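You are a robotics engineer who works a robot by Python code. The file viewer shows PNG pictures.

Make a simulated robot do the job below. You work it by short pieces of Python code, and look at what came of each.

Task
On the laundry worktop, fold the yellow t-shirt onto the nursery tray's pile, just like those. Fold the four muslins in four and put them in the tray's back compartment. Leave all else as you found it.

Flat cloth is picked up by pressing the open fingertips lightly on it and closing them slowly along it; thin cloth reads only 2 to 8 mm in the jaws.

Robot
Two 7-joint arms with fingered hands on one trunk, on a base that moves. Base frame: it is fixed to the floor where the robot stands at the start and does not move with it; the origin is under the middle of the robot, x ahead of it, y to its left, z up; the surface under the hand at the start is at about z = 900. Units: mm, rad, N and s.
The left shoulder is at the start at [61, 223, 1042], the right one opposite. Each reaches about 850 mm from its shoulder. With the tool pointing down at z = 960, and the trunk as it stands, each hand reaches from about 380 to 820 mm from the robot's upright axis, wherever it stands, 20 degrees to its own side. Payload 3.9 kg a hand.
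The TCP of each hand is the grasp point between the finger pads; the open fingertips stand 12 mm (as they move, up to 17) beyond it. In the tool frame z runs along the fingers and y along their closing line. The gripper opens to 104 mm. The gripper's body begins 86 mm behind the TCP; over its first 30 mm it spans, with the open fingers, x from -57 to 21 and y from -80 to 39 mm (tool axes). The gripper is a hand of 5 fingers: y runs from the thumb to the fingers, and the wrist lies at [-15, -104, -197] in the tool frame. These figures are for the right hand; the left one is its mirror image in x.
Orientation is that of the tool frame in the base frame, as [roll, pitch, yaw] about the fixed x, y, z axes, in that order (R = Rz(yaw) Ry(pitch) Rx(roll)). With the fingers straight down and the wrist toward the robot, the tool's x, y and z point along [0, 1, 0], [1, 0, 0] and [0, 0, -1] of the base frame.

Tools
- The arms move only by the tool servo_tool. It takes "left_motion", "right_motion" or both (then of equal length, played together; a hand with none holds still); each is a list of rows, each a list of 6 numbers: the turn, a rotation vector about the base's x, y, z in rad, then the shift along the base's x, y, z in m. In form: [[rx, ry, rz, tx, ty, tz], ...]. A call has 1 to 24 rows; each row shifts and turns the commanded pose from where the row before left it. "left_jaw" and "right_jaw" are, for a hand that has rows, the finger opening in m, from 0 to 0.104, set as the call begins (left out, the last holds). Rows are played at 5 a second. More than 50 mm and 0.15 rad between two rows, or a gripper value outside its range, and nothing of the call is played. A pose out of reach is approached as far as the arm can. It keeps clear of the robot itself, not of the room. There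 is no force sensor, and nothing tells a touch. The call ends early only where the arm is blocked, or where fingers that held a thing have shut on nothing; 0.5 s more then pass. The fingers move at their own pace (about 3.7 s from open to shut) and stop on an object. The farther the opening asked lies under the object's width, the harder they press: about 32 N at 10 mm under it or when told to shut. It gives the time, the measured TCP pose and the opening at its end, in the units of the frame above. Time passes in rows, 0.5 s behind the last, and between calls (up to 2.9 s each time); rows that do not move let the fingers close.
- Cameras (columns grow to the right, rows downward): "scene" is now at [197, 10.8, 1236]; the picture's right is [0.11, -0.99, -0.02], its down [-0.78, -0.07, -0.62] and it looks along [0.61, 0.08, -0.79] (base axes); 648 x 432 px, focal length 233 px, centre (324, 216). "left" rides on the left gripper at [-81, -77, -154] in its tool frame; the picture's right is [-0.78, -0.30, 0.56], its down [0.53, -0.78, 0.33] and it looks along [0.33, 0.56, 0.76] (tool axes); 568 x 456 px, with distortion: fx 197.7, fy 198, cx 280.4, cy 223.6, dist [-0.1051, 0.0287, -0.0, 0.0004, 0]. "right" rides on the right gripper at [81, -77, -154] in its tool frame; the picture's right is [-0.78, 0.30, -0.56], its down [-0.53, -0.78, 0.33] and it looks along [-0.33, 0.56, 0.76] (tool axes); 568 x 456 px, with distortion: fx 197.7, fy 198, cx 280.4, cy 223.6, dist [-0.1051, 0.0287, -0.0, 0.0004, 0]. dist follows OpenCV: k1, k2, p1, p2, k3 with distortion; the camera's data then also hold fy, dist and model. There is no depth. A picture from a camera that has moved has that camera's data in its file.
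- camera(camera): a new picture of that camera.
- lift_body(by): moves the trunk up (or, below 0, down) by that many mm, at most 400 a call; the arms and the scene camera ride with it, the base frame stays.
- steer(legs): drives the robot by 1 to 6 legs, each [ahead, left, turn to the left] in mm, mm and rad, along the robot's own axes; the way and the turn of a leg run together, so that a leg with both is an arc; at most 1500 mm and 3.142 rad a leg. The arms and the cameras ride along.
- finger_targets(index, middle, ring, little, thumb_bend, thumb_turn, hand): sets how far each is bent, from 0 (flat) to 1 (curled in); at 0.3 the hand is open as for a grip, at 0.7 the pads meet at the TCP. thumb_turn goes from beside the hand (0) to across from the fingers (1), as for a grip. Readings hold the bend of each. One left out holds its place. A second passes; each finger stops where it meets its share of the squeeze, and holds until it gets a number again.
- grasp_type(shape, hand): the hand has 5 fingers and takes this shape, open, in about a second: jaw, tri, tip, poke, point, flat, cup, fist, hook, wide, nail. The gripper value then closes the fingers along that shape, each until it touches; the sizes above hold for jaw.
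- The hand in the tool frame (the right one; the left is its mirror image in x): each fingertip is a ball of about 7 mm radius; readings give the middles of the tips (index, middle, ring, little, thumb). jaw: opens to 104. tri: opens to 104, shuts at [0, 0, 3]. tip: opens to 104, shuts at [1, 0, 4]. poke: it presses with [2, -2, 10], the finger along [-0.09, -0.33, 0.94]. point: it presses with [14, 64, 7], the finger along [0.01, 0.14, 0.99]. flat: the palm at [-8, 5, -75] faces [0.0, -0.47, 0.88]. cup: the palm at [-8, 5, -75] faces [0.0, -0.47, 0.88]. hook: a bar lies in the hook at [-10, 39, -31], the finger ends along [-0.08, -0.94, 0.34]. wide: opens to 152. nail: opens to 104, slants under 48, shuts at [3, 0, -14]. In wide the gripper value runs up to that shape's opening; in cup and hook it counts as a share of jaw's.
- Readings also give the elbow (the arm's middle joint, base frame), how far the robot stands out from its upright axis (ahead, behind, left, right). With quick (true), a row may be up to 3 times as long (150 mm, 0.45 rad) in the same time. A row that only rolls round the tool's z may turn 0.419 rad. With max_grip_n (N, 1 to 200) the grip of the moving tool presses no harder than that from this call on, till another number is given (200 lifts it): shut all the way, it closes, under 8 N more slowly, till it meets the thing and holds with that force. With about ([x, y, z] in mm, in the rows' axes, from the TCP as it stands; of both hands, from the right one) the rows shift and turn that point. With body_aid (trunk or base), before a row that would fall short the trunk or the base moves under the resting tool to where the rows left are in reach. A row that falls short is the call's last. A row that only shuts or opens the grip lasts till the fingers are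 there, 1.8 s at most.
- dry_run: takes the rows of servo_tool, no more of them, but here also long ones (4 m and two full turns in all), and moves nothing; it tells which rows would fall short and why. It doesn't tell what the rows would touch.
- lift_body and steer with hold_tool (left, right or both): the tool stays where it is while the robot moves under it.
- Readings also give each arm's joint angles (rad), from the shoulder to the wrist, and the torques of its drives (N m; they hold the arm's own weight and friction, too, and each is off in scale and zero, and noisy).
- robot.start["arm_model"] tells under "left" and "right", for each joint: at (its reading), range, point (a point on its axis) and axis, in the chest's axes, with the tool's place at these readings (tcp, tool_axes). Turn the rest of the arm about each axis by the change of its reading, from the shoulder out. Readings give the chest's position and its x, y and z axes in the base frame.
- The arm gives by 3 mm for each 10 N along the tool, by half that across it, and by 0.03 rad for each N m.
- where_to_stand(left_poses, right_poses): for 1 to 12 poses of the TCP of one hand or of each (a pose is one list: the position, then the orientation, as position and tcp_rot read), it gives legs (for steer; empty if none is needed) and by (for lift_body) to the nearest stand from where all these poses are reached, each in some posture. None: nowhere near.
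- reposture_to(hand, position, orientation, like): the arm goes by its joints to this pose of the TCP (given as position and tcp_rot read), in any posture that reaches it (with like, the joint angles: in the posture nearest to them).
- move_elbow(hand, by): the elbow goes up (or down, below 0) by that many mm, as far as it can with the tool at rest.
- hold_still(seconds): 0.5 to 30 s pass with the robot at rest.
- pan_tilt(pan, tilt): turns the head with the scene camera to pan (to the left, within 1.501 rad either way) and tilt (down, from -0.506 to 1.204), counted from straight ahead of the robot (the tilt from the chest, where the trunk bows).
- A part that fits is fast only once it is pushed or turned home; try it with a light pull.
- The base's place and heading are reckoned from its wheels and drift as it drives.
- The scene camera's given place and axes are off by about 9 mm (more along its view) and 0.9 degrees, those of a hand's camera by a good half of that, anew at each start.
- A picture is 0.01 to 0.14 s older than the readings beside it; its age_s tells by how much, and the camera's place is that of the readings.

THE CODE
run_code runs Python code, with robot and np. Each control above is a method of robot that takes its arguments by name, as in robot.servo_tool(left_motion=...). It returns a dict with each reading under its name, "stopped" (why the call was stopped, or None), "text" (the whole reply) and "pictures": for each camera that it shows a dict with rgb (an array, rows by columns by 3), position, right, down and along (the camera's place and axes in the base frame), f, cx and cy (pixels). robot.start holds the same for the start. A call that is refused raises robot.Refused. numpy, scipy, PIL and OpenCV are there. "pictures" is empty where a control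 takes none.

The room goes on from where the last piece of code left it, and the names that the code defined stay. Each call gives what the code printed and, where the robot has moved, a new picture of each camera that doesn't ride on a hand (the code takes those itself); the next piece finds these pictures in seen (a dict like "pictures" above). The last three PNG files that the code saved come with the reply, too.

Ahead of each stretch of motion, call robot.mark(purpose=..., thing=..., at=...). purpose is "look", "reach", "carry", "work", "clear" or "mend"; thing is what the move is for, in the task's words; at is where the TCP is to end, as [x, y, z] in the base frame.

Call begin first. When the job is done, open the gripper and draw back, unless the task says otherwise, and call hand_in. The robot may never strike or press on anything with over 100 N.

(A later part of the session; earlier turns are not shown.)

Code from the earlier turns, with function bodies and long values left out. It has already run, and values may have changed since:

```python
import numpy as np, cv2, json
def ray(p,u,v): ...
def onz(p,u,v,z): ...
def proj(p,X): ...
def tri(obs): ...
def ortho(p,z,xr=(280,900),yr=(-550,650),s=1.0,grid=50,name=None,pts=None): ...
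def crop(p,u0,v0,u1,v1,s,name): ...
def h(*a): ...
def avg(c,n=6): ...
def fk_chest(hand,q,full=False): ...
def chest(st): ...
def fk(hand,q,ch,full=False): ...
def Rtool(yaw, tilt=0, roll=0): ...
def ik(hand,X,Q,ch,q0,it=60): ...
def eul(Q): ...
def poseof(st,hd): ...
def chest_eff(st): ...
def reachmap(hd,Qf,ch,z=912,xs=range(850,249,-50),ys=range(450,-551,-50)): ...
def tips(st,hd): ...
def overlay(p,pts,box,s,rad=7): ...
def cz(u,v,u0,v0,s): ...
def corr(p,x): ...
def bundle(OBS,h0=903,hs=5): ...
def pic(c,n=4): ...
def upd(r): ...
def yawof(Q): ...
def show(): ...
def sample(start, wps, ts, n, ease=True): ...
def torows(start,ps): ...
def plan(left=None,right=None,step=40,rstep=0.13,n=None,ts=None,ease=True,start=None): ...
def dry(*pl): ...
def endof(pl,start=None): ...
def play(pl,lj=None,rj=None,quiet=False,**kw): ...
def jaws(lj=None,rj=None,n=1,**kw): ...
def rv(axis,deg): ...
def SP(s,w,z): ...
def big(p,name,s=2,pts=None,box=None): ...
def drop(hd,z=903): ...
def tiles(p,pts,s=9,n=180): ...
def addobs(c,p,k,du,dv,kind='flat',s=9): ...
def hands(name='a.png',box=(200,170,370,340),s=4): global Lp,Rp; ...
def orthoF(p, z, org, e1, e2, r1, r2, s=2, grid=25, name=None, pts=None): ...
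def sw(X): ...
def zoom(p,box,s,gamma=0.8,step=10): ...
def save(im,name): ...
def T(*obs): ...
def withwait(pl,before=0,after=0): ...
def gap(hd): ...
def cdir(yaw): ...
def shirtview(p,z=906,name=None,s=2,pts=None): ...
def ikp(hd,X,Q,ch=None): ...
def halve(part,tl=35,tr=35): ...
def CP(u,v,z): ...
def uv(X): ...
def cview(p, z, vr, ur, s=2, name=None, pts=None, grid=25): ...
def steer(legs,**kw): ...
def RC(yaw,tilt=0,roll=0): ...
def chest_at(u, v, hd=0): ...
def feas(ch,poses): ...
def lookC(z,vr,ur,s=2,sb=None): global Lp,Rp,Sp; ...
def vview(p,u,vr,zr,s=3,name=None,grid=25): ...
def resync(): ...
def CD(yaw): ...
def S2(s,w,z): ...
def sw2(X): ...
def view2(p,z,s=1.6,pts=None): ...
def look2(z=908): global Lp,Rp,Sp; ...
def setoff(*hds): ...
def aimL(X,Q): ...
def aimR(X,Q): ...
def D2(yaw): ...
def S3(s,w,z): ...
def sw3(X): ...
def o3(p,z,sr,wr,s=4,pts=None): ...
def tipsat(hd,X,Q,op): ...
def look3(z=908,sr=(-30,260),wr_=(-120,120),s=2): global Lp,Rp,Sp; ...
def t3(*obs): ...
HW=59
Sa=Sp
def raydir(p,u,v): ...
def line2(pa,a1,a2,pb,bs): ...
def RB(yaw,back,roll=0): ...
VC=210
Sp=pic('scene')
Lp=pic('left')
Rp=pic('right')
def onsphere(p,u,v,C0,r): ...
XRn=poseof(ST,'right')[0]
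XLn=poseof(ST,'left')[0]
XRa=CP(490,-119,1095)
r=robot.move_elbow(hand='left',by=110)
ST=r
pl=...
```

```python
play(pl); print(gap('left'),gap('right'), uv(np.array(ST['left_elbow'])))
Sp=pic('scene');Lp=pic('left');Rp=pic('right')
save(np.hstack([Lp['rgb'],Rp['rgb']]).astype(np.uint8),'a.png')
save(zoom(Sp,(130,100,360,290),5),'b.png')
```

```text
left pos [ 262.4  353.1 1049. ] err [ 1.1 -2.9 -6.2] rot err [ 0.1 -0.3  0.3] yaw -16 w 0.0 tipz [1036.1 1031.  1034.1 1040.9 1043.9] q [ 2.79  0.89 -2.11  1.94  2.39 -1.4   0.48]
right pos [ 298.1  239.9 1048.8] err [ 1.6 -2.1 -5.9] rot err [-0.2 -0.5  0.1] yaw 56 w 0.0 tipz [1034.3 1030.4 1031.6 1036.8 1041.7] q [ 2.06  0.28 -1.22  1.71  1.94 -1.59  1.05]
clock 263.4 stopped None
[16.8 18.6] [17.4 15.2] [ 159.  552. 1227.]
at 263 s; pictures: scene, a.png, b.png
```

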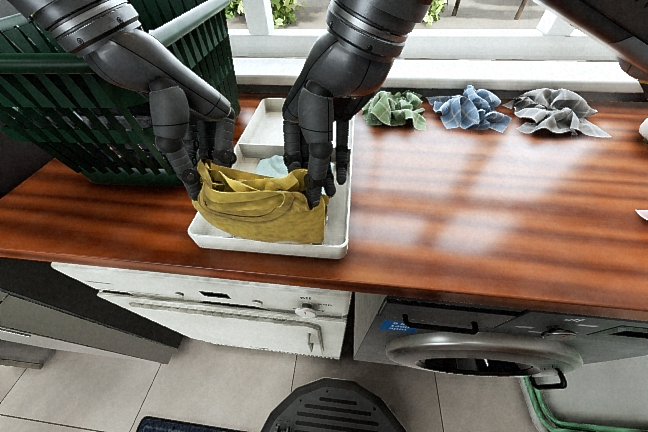

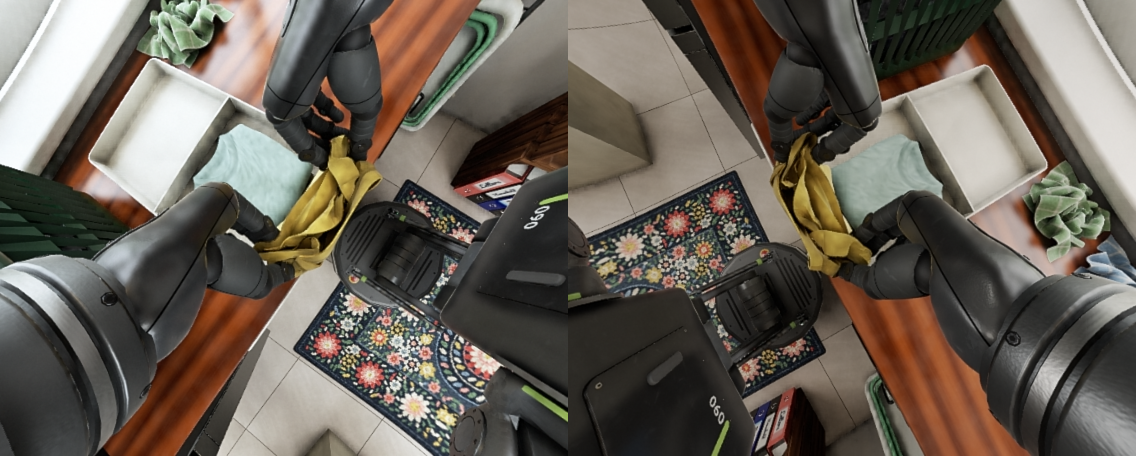

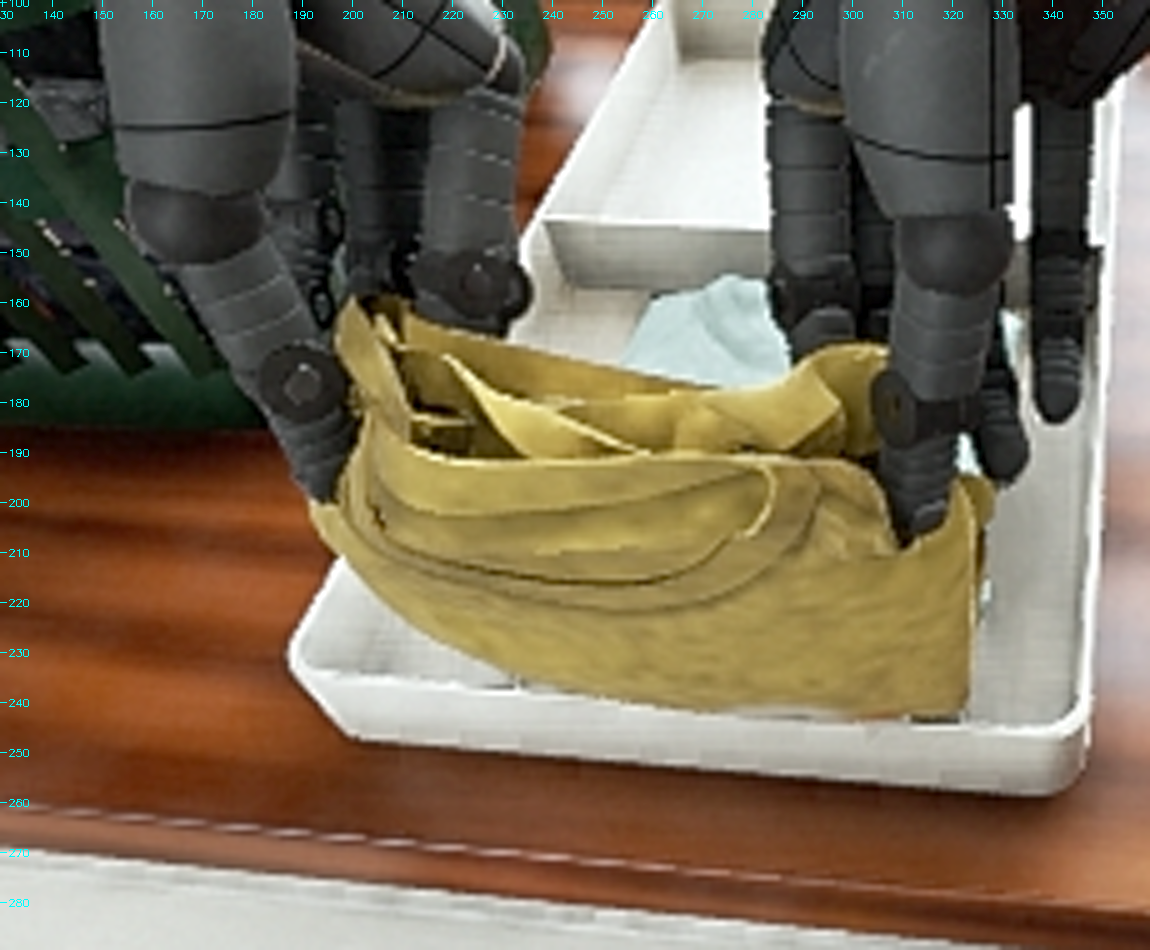

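```python
VC2=VC-2
pl=plan(left=[aimL(CP(400,VC2+HW,1047),RB(-29,32)),aimL(CP(448,VC2+HW,1024),RB(-29,30))],right=[aimR(CP(401,VC2-HW,1047),RB(35,32)),aimR(CP(449,VC2-HW,1024),RB(35,30))],step=18)
def armclear():
    X,Q=poseof(ST,'left'); W=X+Q@np.array([15,-104,-197.]); E=np.array(ST['left_elbow'],float)
    rim=[CP(480,v,1135) for v in np.arange(434,600,10)]+[CP(494,409,1135),CP(485,420,1135)]+[CP(u,403+(u-520)*0.08,1135) for u in np.arange(515,880,10)]
    pts=[W+(E-W)*t for t in np.linspace(0,1,30)]
    return uv(W),uv(E),round(min(np.linalg.norm(a-b) for a in pts for b in rim))
if dry(pl):
    play(pl); print(gap('left'),gap('right'), armclear())
    Sp=pic('scene');Lp=pic('left');Rp=pic('right')
    save(np.hstack([Lp['rgb'],Rp['rgb']]).astype(np.uint8),'a.png')
    save(zoom(Sp,(170,90,370,270),5),'b.png')
```

```text
DRY 7 rows: every row is in reach
left pos [ 352.6  382.3 1023.4] err [-0.2 -2.9 -5.8] rot err [-0.4 -0.1  0.2] yaw -16 w 0.0 tipz [1010.6 1005.6 1008.7 1015.8 1018. ] q [ 2.5   0.79 -1.98  1.67  2.25 -1.41  0.36]
right pos [ 388.4  269.3 1022.9] err [ 1.4 -1.6 -5.8] rot err [-0.1 -0.1  0.1] yaw 56 w 0.0 tipz [1008.5 1003.8 1006.1 1011.7 1015.7] q [ 1.99  0.22 -1.27  1.43  1.82 -1.6   0.78]
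clock 265.3 stopped None
[16.8 18.6] [17.4 15.5] (array([ 473.,  331., 1235.]), array([ 223.,  530., 1202.]), 122)
at 265 s; pictures: scene, a.png, b.png
```

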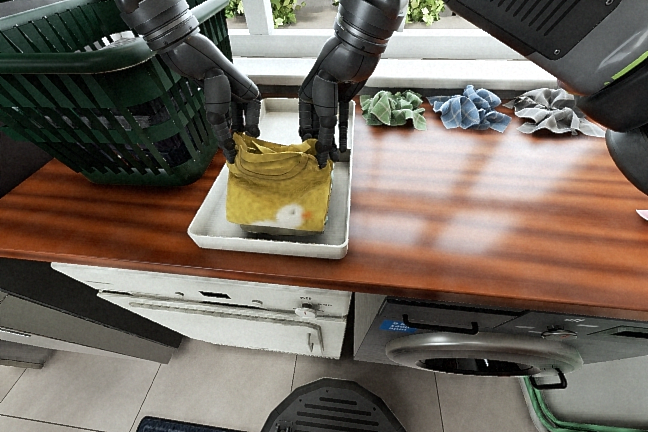

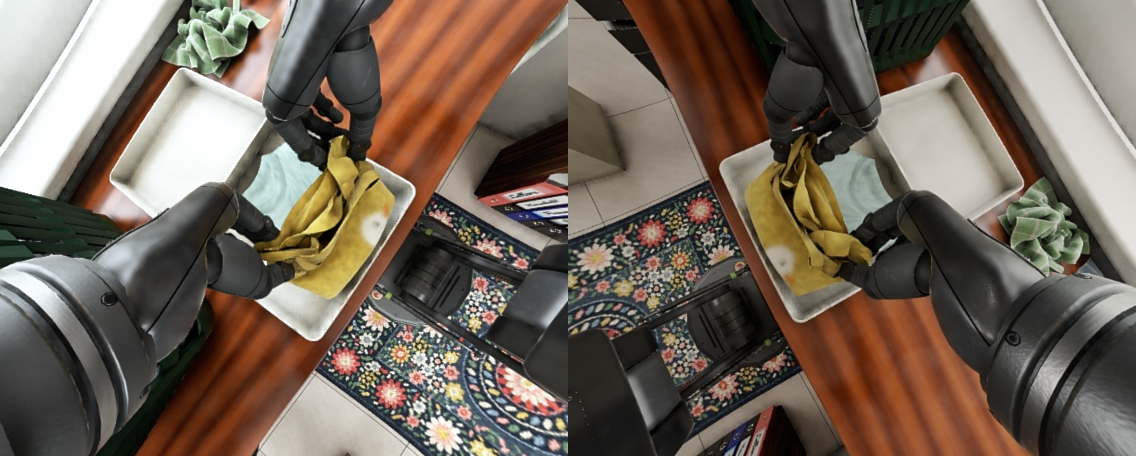

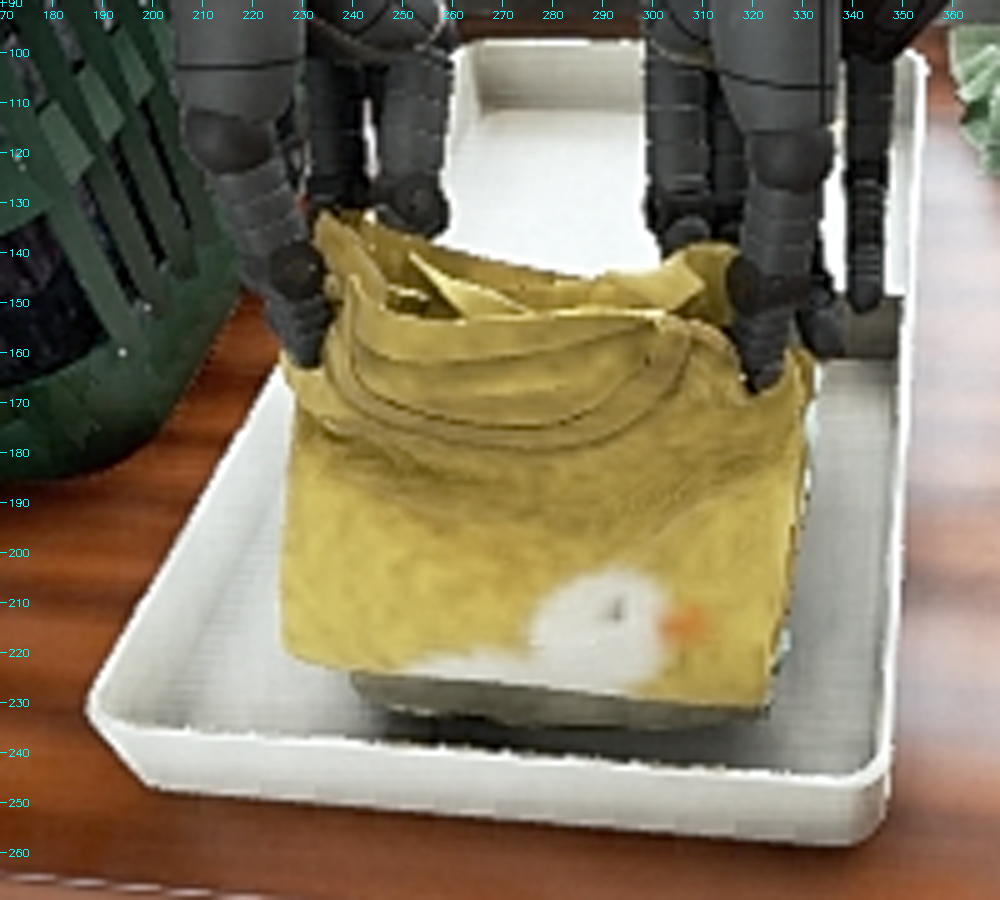

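```python
save(np.hstack([cview(p,944,(90,360),(340,620),2) for p in (Sp,Lp,Rp)]),'a.png')
def tc(*obs):
    X,e=T(*obs); return [float(x) for x in uv(X)], np.round(e,1)
save(np.hstack([zoom(Lp,(270,140,420,320),4),zoom(Rp,(150,140,300,320),4)]),'b.png')
```

```text
at 265 s; pictures: a.png, b.png
```

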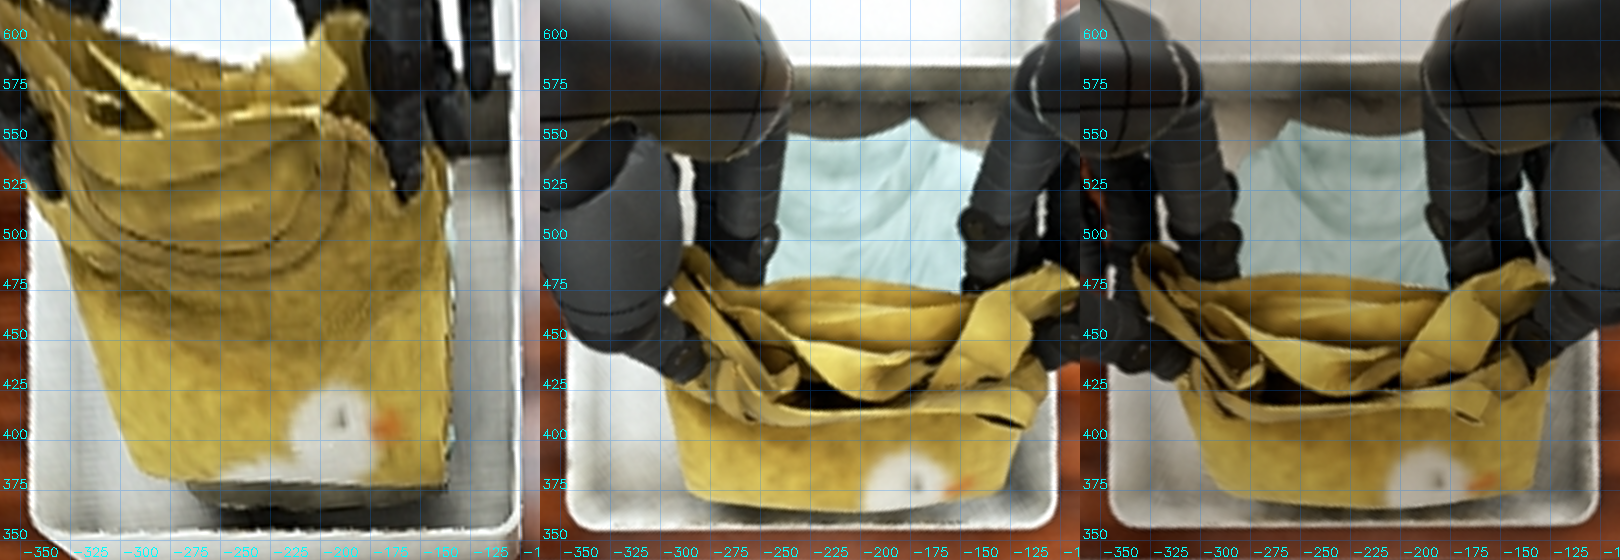

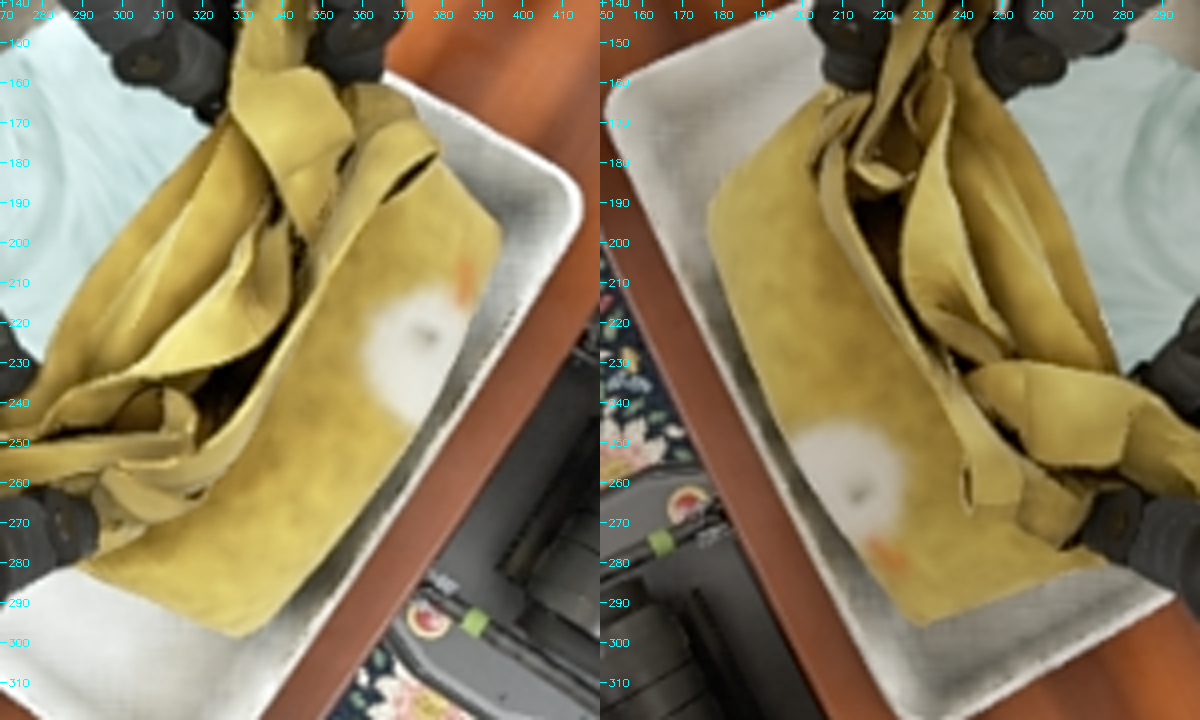

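```python
r=robot.move_elbow(hand='left',by=80); ST=r; print(armclear())
pl=plan(left=[aimL(CP(487,VC2+HW,998),RB(-28,26)),aimL(CP(512,VC2+HW,974),RB(-27,22))],right=[aimR(CP(488,VC2-HW,998),RB(35,26)),aimR(CP(512,VC2-HW,974),RB(35,22))],step=16)
if dry(pl):
    play(pl); print(gap('left'),gap('right'), armclear())
    Sp=pic('scene');Lp=pic('left');Rp=pic('right')
    save(np.hstack([cview(p,948,(90,360),(340,620),2) for p in (Sp,Lp,Rp)]),'a.png')
    save(np.hstack([Lp['rgb'],Rp['rgb']]).astype(np.uint8),'b.png')
```

```text
(array([ 473.,  331., 1235.]), array([ 184.,  474., 1287.]), 129)
DRY 7 rows: every row is in reach
left pos [415.2 401.  973.2] err [ 1.  -2.3 -6. ] rot err [-0.2 -0.1  0.2] yaw -12 w 0.0 tipz [960.2 956.8 960.7 969.7 966.8] q [ 2.54  0.68 -2.24  1.61  2.24 -1.11  0.24]
right pos [448.7 287.3 972.9] err [ 1.3 -1.5 -5.8] rot err [-0.2  0.2 -0.1] yaw 53 w 0.0 tipz [959.1 955.2 958.5 966.1 965. ] q [ 1.93  0.21 -1.34  1.36  1.66 -1.47  0.64]
clock 268.5 stopped None
[16.8 18.6] [17.4 15.5] (array([ 506.,  328., 1188.]), array([ 235.,  504., 1220.]), 85)
at 269 s; pictures: scene, a.png, b.png
```

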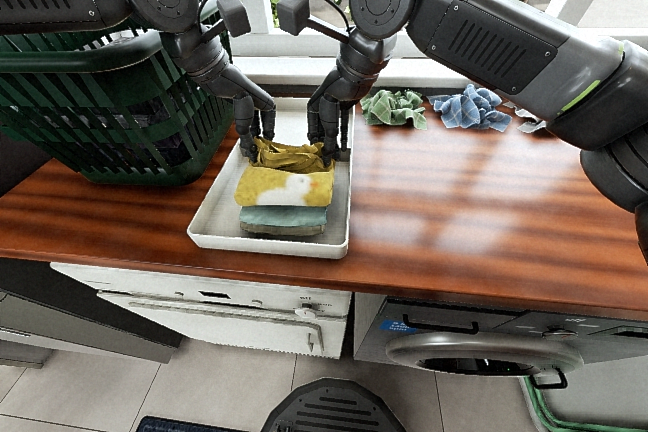

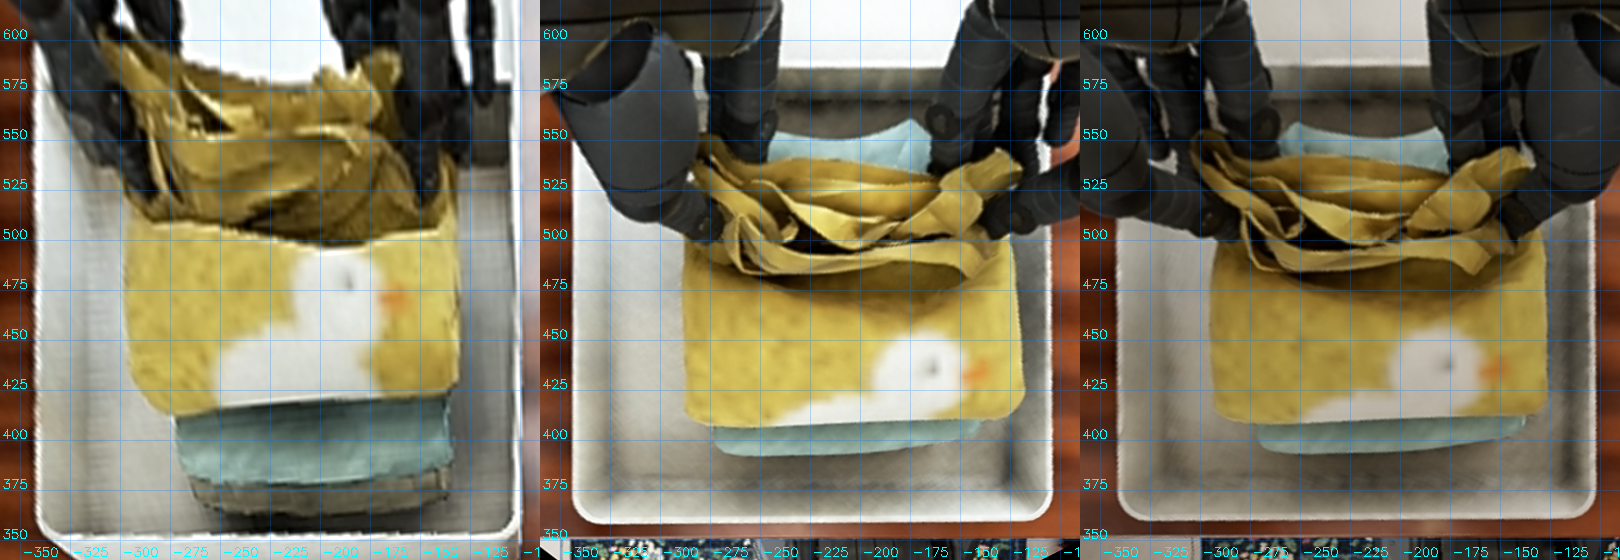

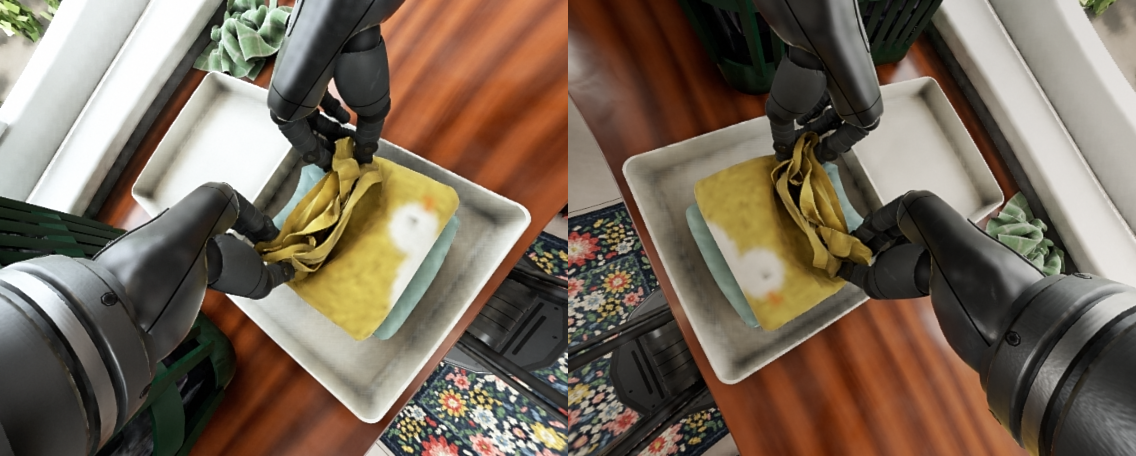

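```python
pl=plan(left=[aimL(CP(490,VC2+1+HW,973),RB(-27,24))],right=[aimR(CP(488,VC2+1-HW,973),RB(35,24))],step=7)
if dry(pl):
    play(pl); print(gap('left'),gap('right'), armclear())
    Sp=pic('scene');Lp=pic('left');Rp=pic('right')
    save(np.hstack([cview(p,948,(90,360),(340,620),2) for p in (Sp,Lp,Rp)]),'a.png')
    save(zoom(Sp,(190,100,370,260),5),'b.png')
```

```text
DRY 5 rows: every row is in reach
left pos [393.8 395.4 972.4] err [ 1.  -2.6 -5.8] rot err [-0.2 -0.5  0.3] yaw -12 w 0.0 tipz [959.4 956.9 959.5 968.1 966.2] q [ 2.52  0.74 -2.18  1.68  2.18 -1.16  0.31]
right pos [425.4 281.3 972.4] err [ 1.3 -1.6 -5.3] rot err [-0.4 -0.3 -0.3] yaw 54 w 0.0 tipz [958.4 954.4 957.6 964.8 964.6] q [ 1.92  0.23 -1.34  1.44  1.67 -1.48  0.72]
clock 270.2 stopped None
[16.8 18.3] [17.4 15.5] (array([ 490.,  329., 1187.]), array([ 229.,  519., 1210.]), 87)
at 270 s; pictures: scene, a.png, b.png
```

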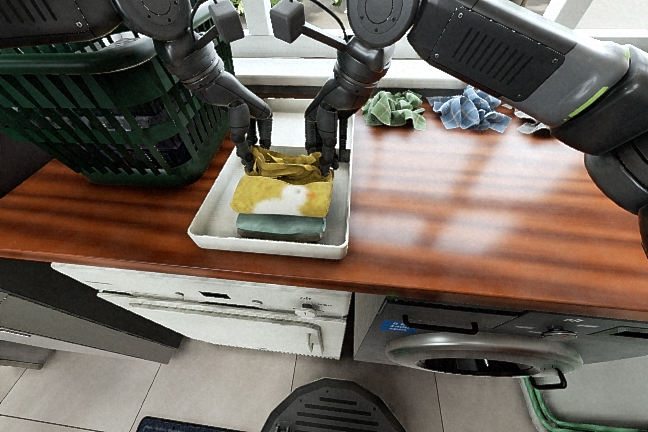

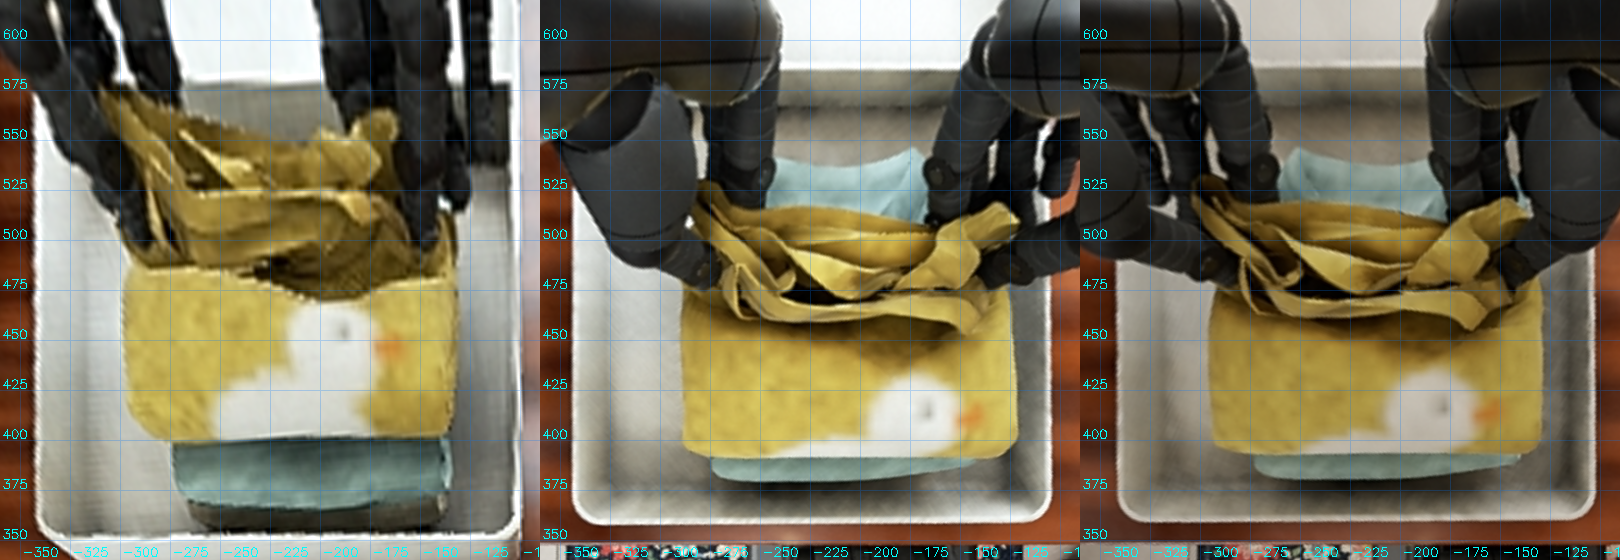

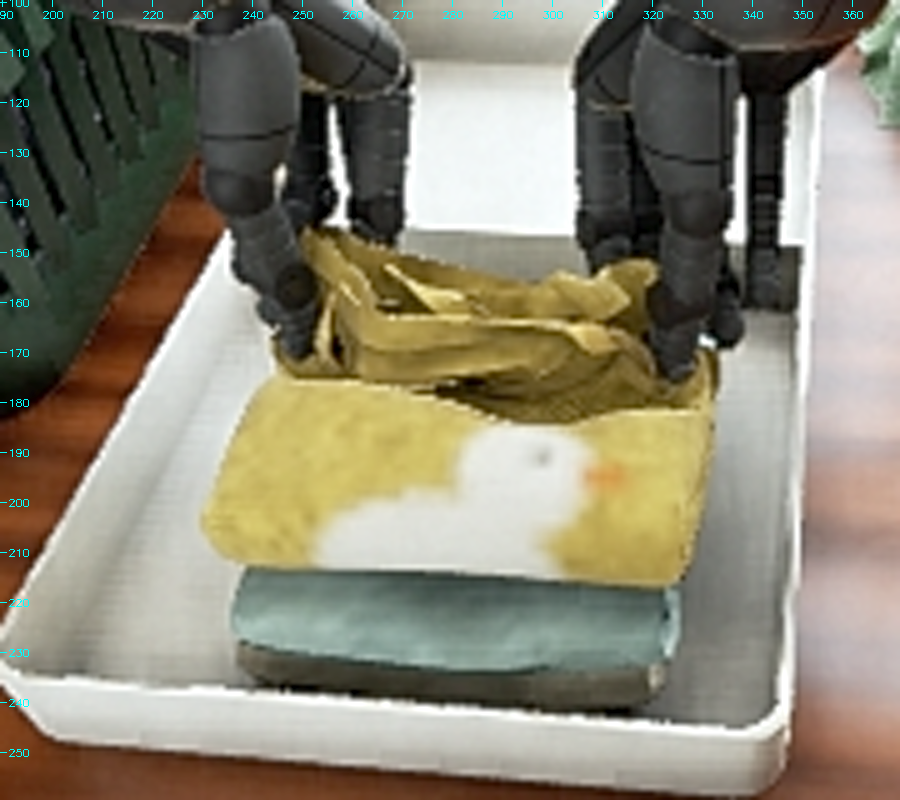

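```python
robot.mark(purpose="work", thing="yellow t-shirt", at=list(CP(556,150,968)))
pl=plan(left=[aimL(CP(515,VC2+1+HW-2,969),RB(-29,16)),aimL(CP(556,VC2+1+HW-3,967),RB(-30,8))],right=[aimR(CP(513,VC2+1-HW+2,969),RB(35,16)),aimR(CP(554,VC2+1-HW+3,967),RB(35,8))],step=10)
if dry(pl):
    for hd in ('left','right'):
        ST=robot.finger_targets(index=0.52,middle=0.52,ring=0.52,little=0.52,hand=hd)
    print(ST['left_fingertips'],ST['right_fingertips'])
    play(pl); print(armclear())
    Sp=pic('scene');Lp=pic('left');Rp=pic('right')
    save(np.hstack([cview(p,952,(90,360),(340,620),2) for p in (Sp,Lp,Rp)]),'a.png')
    save(zoom(Sp,(190,100,370,260),5),'b.png')
```

```text
DRY 8 rows: every row is in reach
[[-6.4, 42.1, 4.7], [11.0, 31.6, 5.1], [28.4, 30.8, -0.3], [43.5, 32.7, -12.1], [-3.4, 19.2, -10.1]] [[5.7, 35.6, 4.0], [-10.3, 31.3, 5.2], [-28.4, 30.9, -0.5], [-42.7, 32.5, -11.9], [3.2, 19.7, -7.5]]
left pos [457.9 411.5 966. ] err [ 1.  -2.4 -6.2] rot err [-0.1 -0.2 -0.1] yaw -14 w 11.6 tipz [950.  949.5 953.7 964.9 967. ] q [ 2.48  0.73 -2.18  1.66  2.01 -0.92  0.25]
right pos [488.5 300.8 966.2] err [ 1.9 -3.8 -5.5] rot err [-0.5 -0.1 -0.2] yaw 52 w 5.2 tipz [951.4 949.5 953.9 964.  964.5] q [ 1.95  0.23 -1.4   1.41  1.46 -1.33  0.64]
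clock 275.5 stopped None
(array([ 501.,  330., 1172.]), array([ 239.,  517., 1203.]), 73)
at 276 s; pictures: scene, a.png, b.png
```

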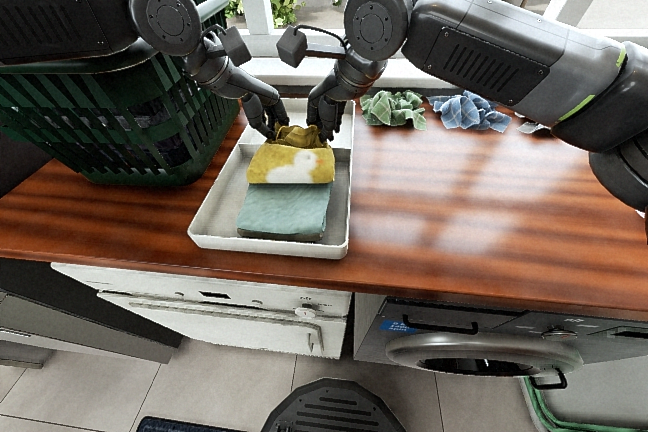

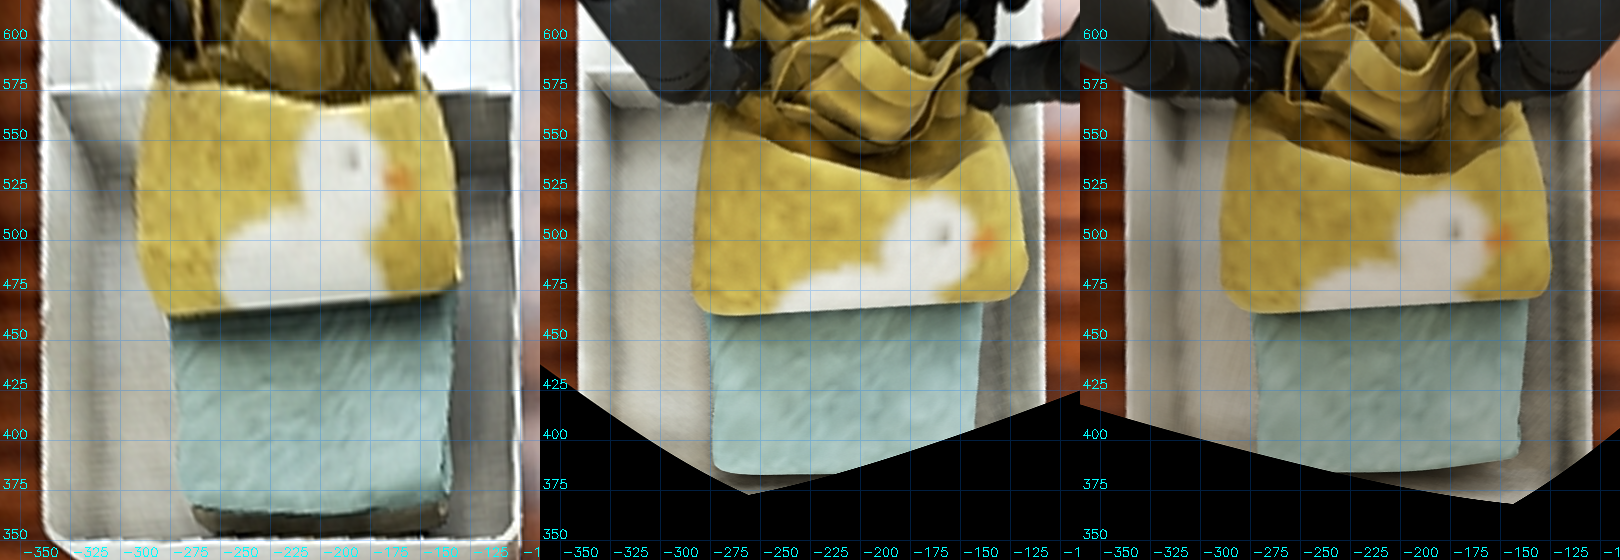

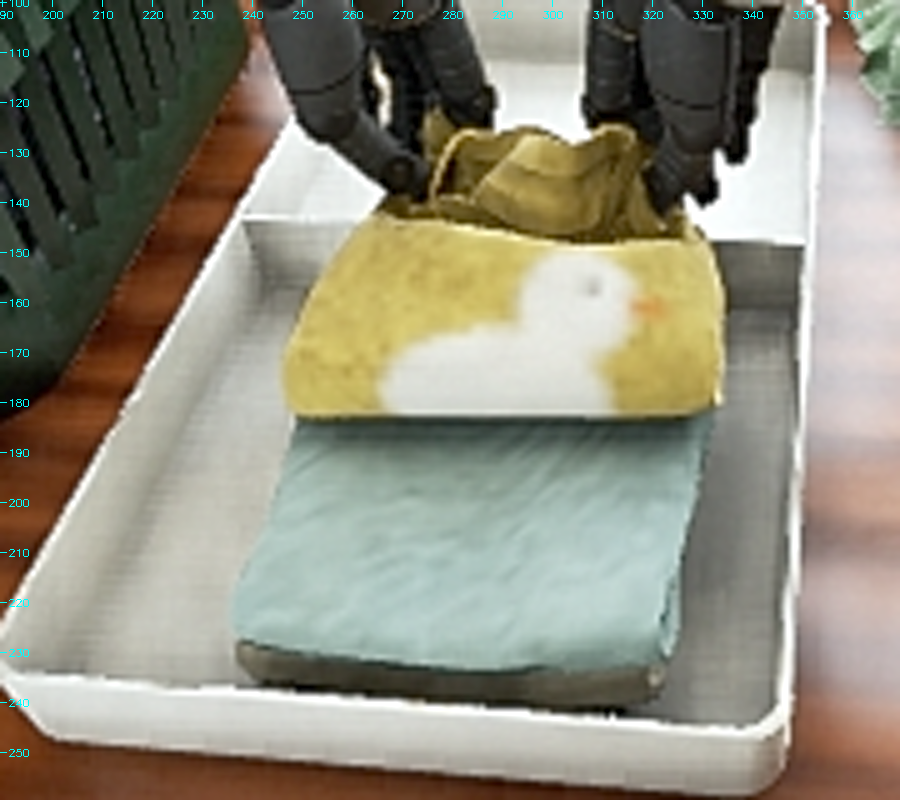

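```python
robot.mark(purpose="mend", thing="yellow t-shirt", at=list(CP(470,140,972)))
PO=np.array([0,25,-3.])
def pinL(u,z,back,hw=58,vc=VC2,yaw=-29): Q=RB(yaw,back); return aimL(CP(u,vc+hw,z)-Q@PO,Q)
def pinR(u,z,back,hw=58,vc=VC2,yaw=33): Q=RB(yaw,back); return aimR(CP(u,vc-hw,z)-Q@PO,Q)
for hd in ('left','right'):
    X,Q=poseof(ST,hd); print(uv(X+Q@PO))
way=[(566,995,12,52),(535,1035,18,57),(485,1070,26,58),(410,1082,32,58)]
pl=plan(left=[pinL(*w) for w in way],right=[pinR(*w) for w in way],step=22)
if dry(pl):
    play(pl); print(armclear(),ST['left_fingertips'],ST['right_fingertips'])
    Sp=pic('scene');Lp=pic('left');Rp=pic('right')
    save(np.hstack([Lp['rgb'],Rp['rgb']]).astype(np.uint8),'a.png')
    save(zoom(Sp,(130,60,370,270),4),'b.png')
```

```text
[578. 252. 966.]
[575. 164. 966.]
DRY 13 rows: every row is in reach
left pos [ 295.2  376.9 1090.1] err [ 1.3 -2.4 -6.1] rot err [-0.1 -0.4  0.1] yaw -16 w 11.6 tipz [1061.9 1061.5 1062.  1068.  1083.8] q [ 2.66  0.85 -1.94  1.71  2.36 -1.57  0.43]
right pos [ 337.   238.9 1089.6] err [ 2.3 -3.3 -5.7] rot err [-0.2 -0.4 -0.1] yaw 54 w 4.8 tipz [1065.  1061.4 1061.4 1066.3 1081.2] q [ 2.12  0.25 -1.2   1.51  1.96 -1.7   0.95]
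clock 279.3 stopped None
(array([ 422.,  342., 1302.]), array([ 187.,  542., 1221.]), 189) [[-6.5, 41.3, 4.7], [11.0, 31.6, 5.1], [28.4, 30.8, -0.3], [43.1, 33.1, -13.0], [-3.4, 19.2, -10.1]] [[5.7, 35.6, 4.0], [-10.3, 31.3, 5.2], [-28.4, 30.9, -0.5], [-42.7, 32.5, -11.9], [3.2, 19.7, -7.5]]
at 279 s; pictures: scene, a.png, b.png
```

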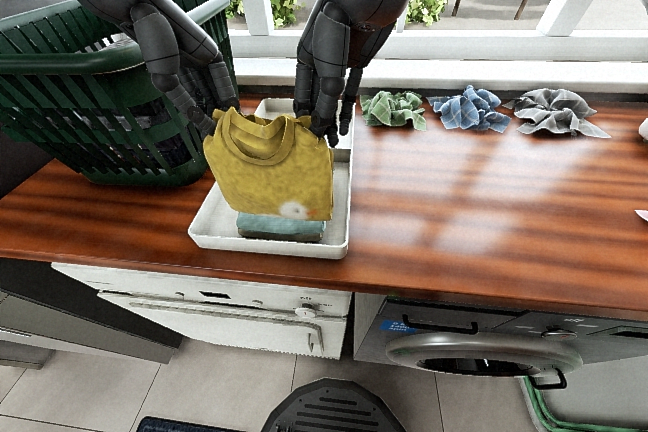

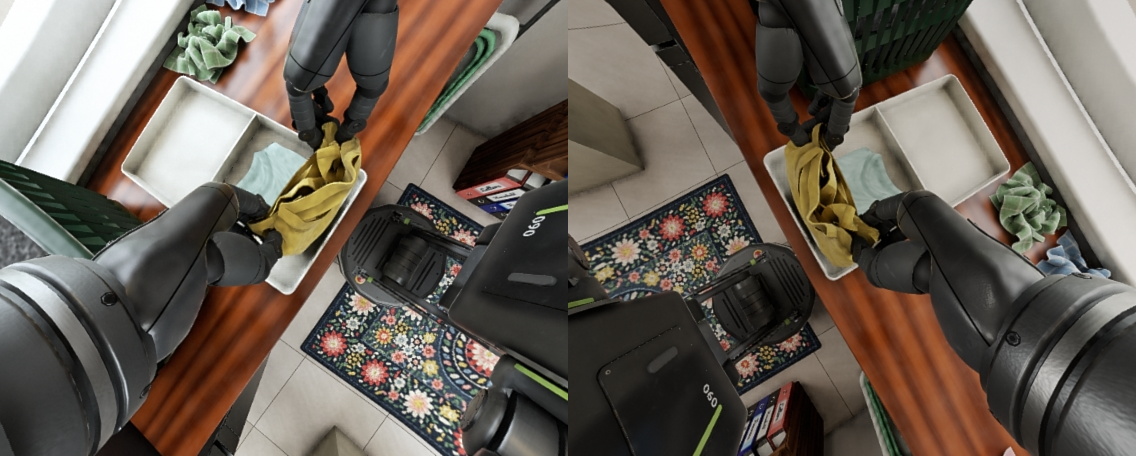

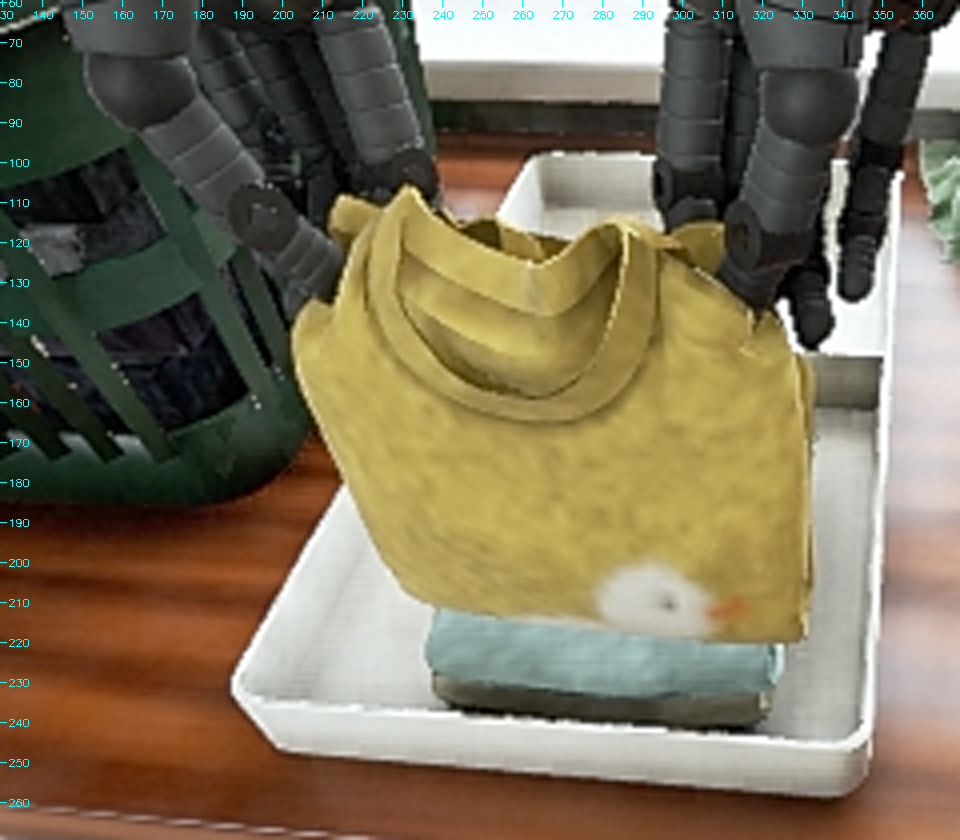

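```python
PLn=poseof(ST,'left'); PRn=poseof(ST,'right')
XLn=PLn[0]+PLn[1]@PO; XRn=PRn[0]+PRn[1]@PO; print(uv(XLn),uv(XRn))
for r in (115,125,135,145):
    print(r,onsphere(Sp,330,219,XRn,r),onsphere(Sp,278,215,(XRn+XLn)/2,r),onsphere(Sp,230,208,XLn,r))
save(np.hstack([zoom(Lp,(230,110,390,290),4),zoom(Rp,(180,110,340,290),4)]),'b.png')
save(np.hstack([cview(p,934,(90,360),(340,620),2) for p in (Sp,Lp,Rp)]),'a.png')
```

```text
[ 410.  265. 1081.] [ 410.  147. 1081.]
115 [380. 127. 972.] [383. 203. 970.] [390. 279. 969.]
125 [390. 128. 959.] [392. 207. 958.] [398. 285. 958.]
135 [399. 129. 948.] [400. 211. 947.] [406. 292. 949.]
145 [407. 130. 937.] [408. 215. 936.] [413. 297. 940.]
at 279 s; pictures: b.png, a.png
```

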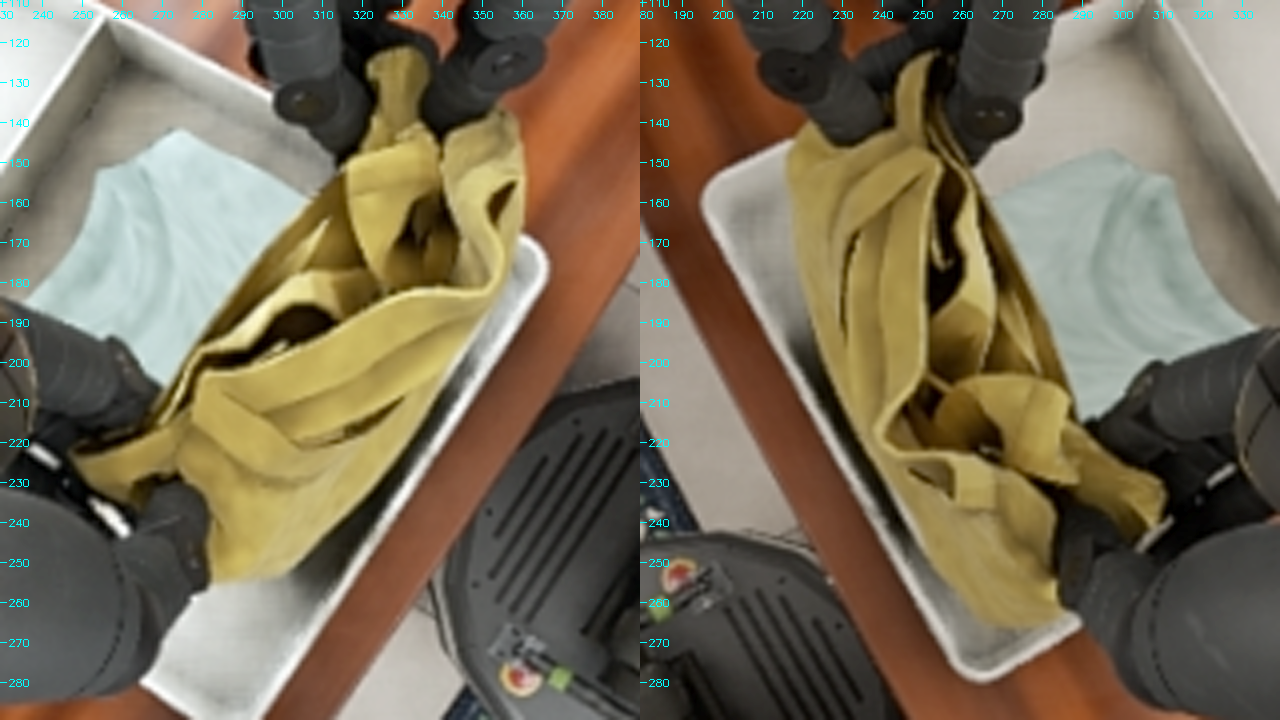

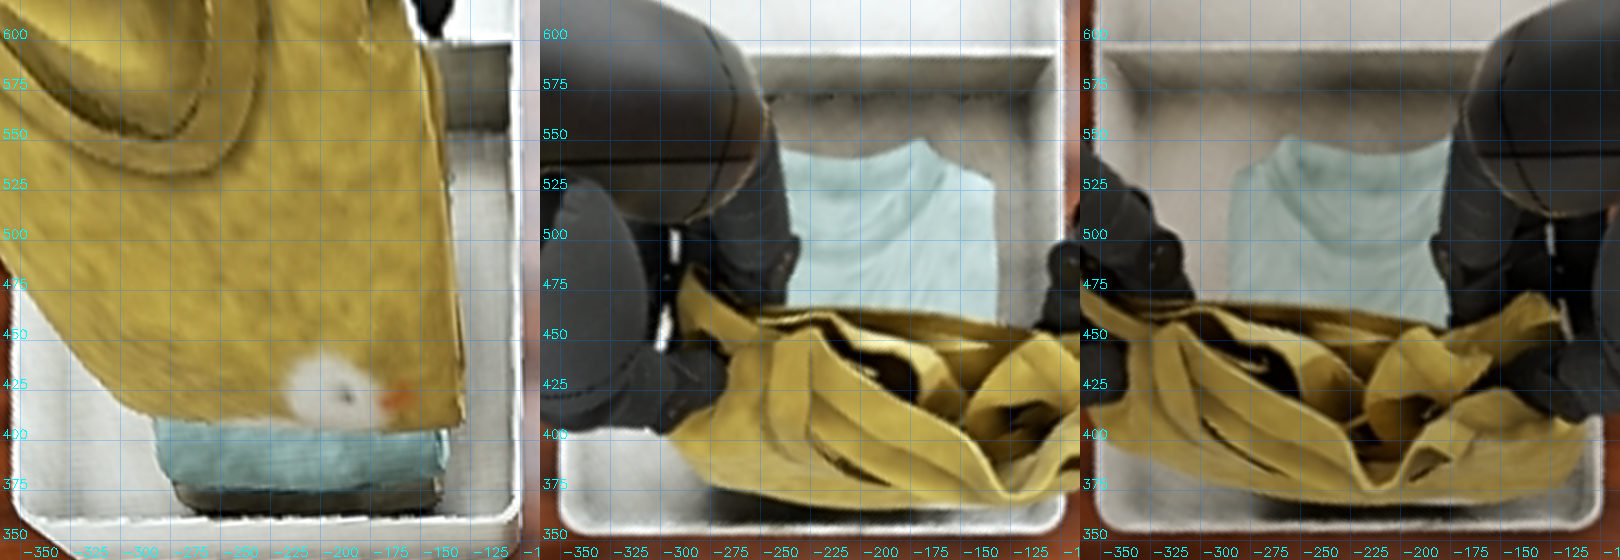

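```python
print(ST['left_bend'],ST['right_bend'])
VC3=211
way=[(388,1060,32,58,VC3),(425,1046,32,58,VC3),(462,1015,30,58,VC3),(482,985,27,58,VC3),(486,974,26,58,VC3)]
pl=plan(left=[pinL(*w) for w in way],right=[pinR(*w) for w in way],step=16)
if dry(pl):
    play(pl); print(armclear())
    Sp=pic('scene');Lp=pic('left');Rp=pic('right')
    save(np.hstack([cview(p,950,(90,360),(340,620),2) for p in (Sp,Lp,Rp)]),'a.png')
    save(zoom(Sp,(190,100,370,260),5),'b.png')
```

```text
[0.43, 0.51, 0.52, 0.52, 0.83, 1.0] [0.49, 0.51, 0.52, 0.52, 0.8, 1.0]
DRY 13 rows: every row is in reach
left pos [366.3 400.2 980. ] err [ 1.2 -3.3 -6.1] rot err [-0.1 -0.1  0.1] yaw -15 w 11.2 tipz [954.4 954.  955.5 962.8 975.5] q [ 2.44  0.85 -2.    1.73  2.13 -1.3   0.33]
right pos [407.6 262.6 979.2] err [ 1.7 -3.9 -6. ] rot err [-0.5 -0.2  0. ] yaw 52 w 4.8 tipz [956.7 953.5 954.6 961.  972.4] q [ 1.95  0.27 -1.33  1.52  1.72 -1.52  0.8 ]
clock 282.2 stopped None
(array([ 476.,  344., 1194.]), array([ 223.,  543., 1182.]), 85)
at 282 s; pictures: scene, a.png, b.png
```

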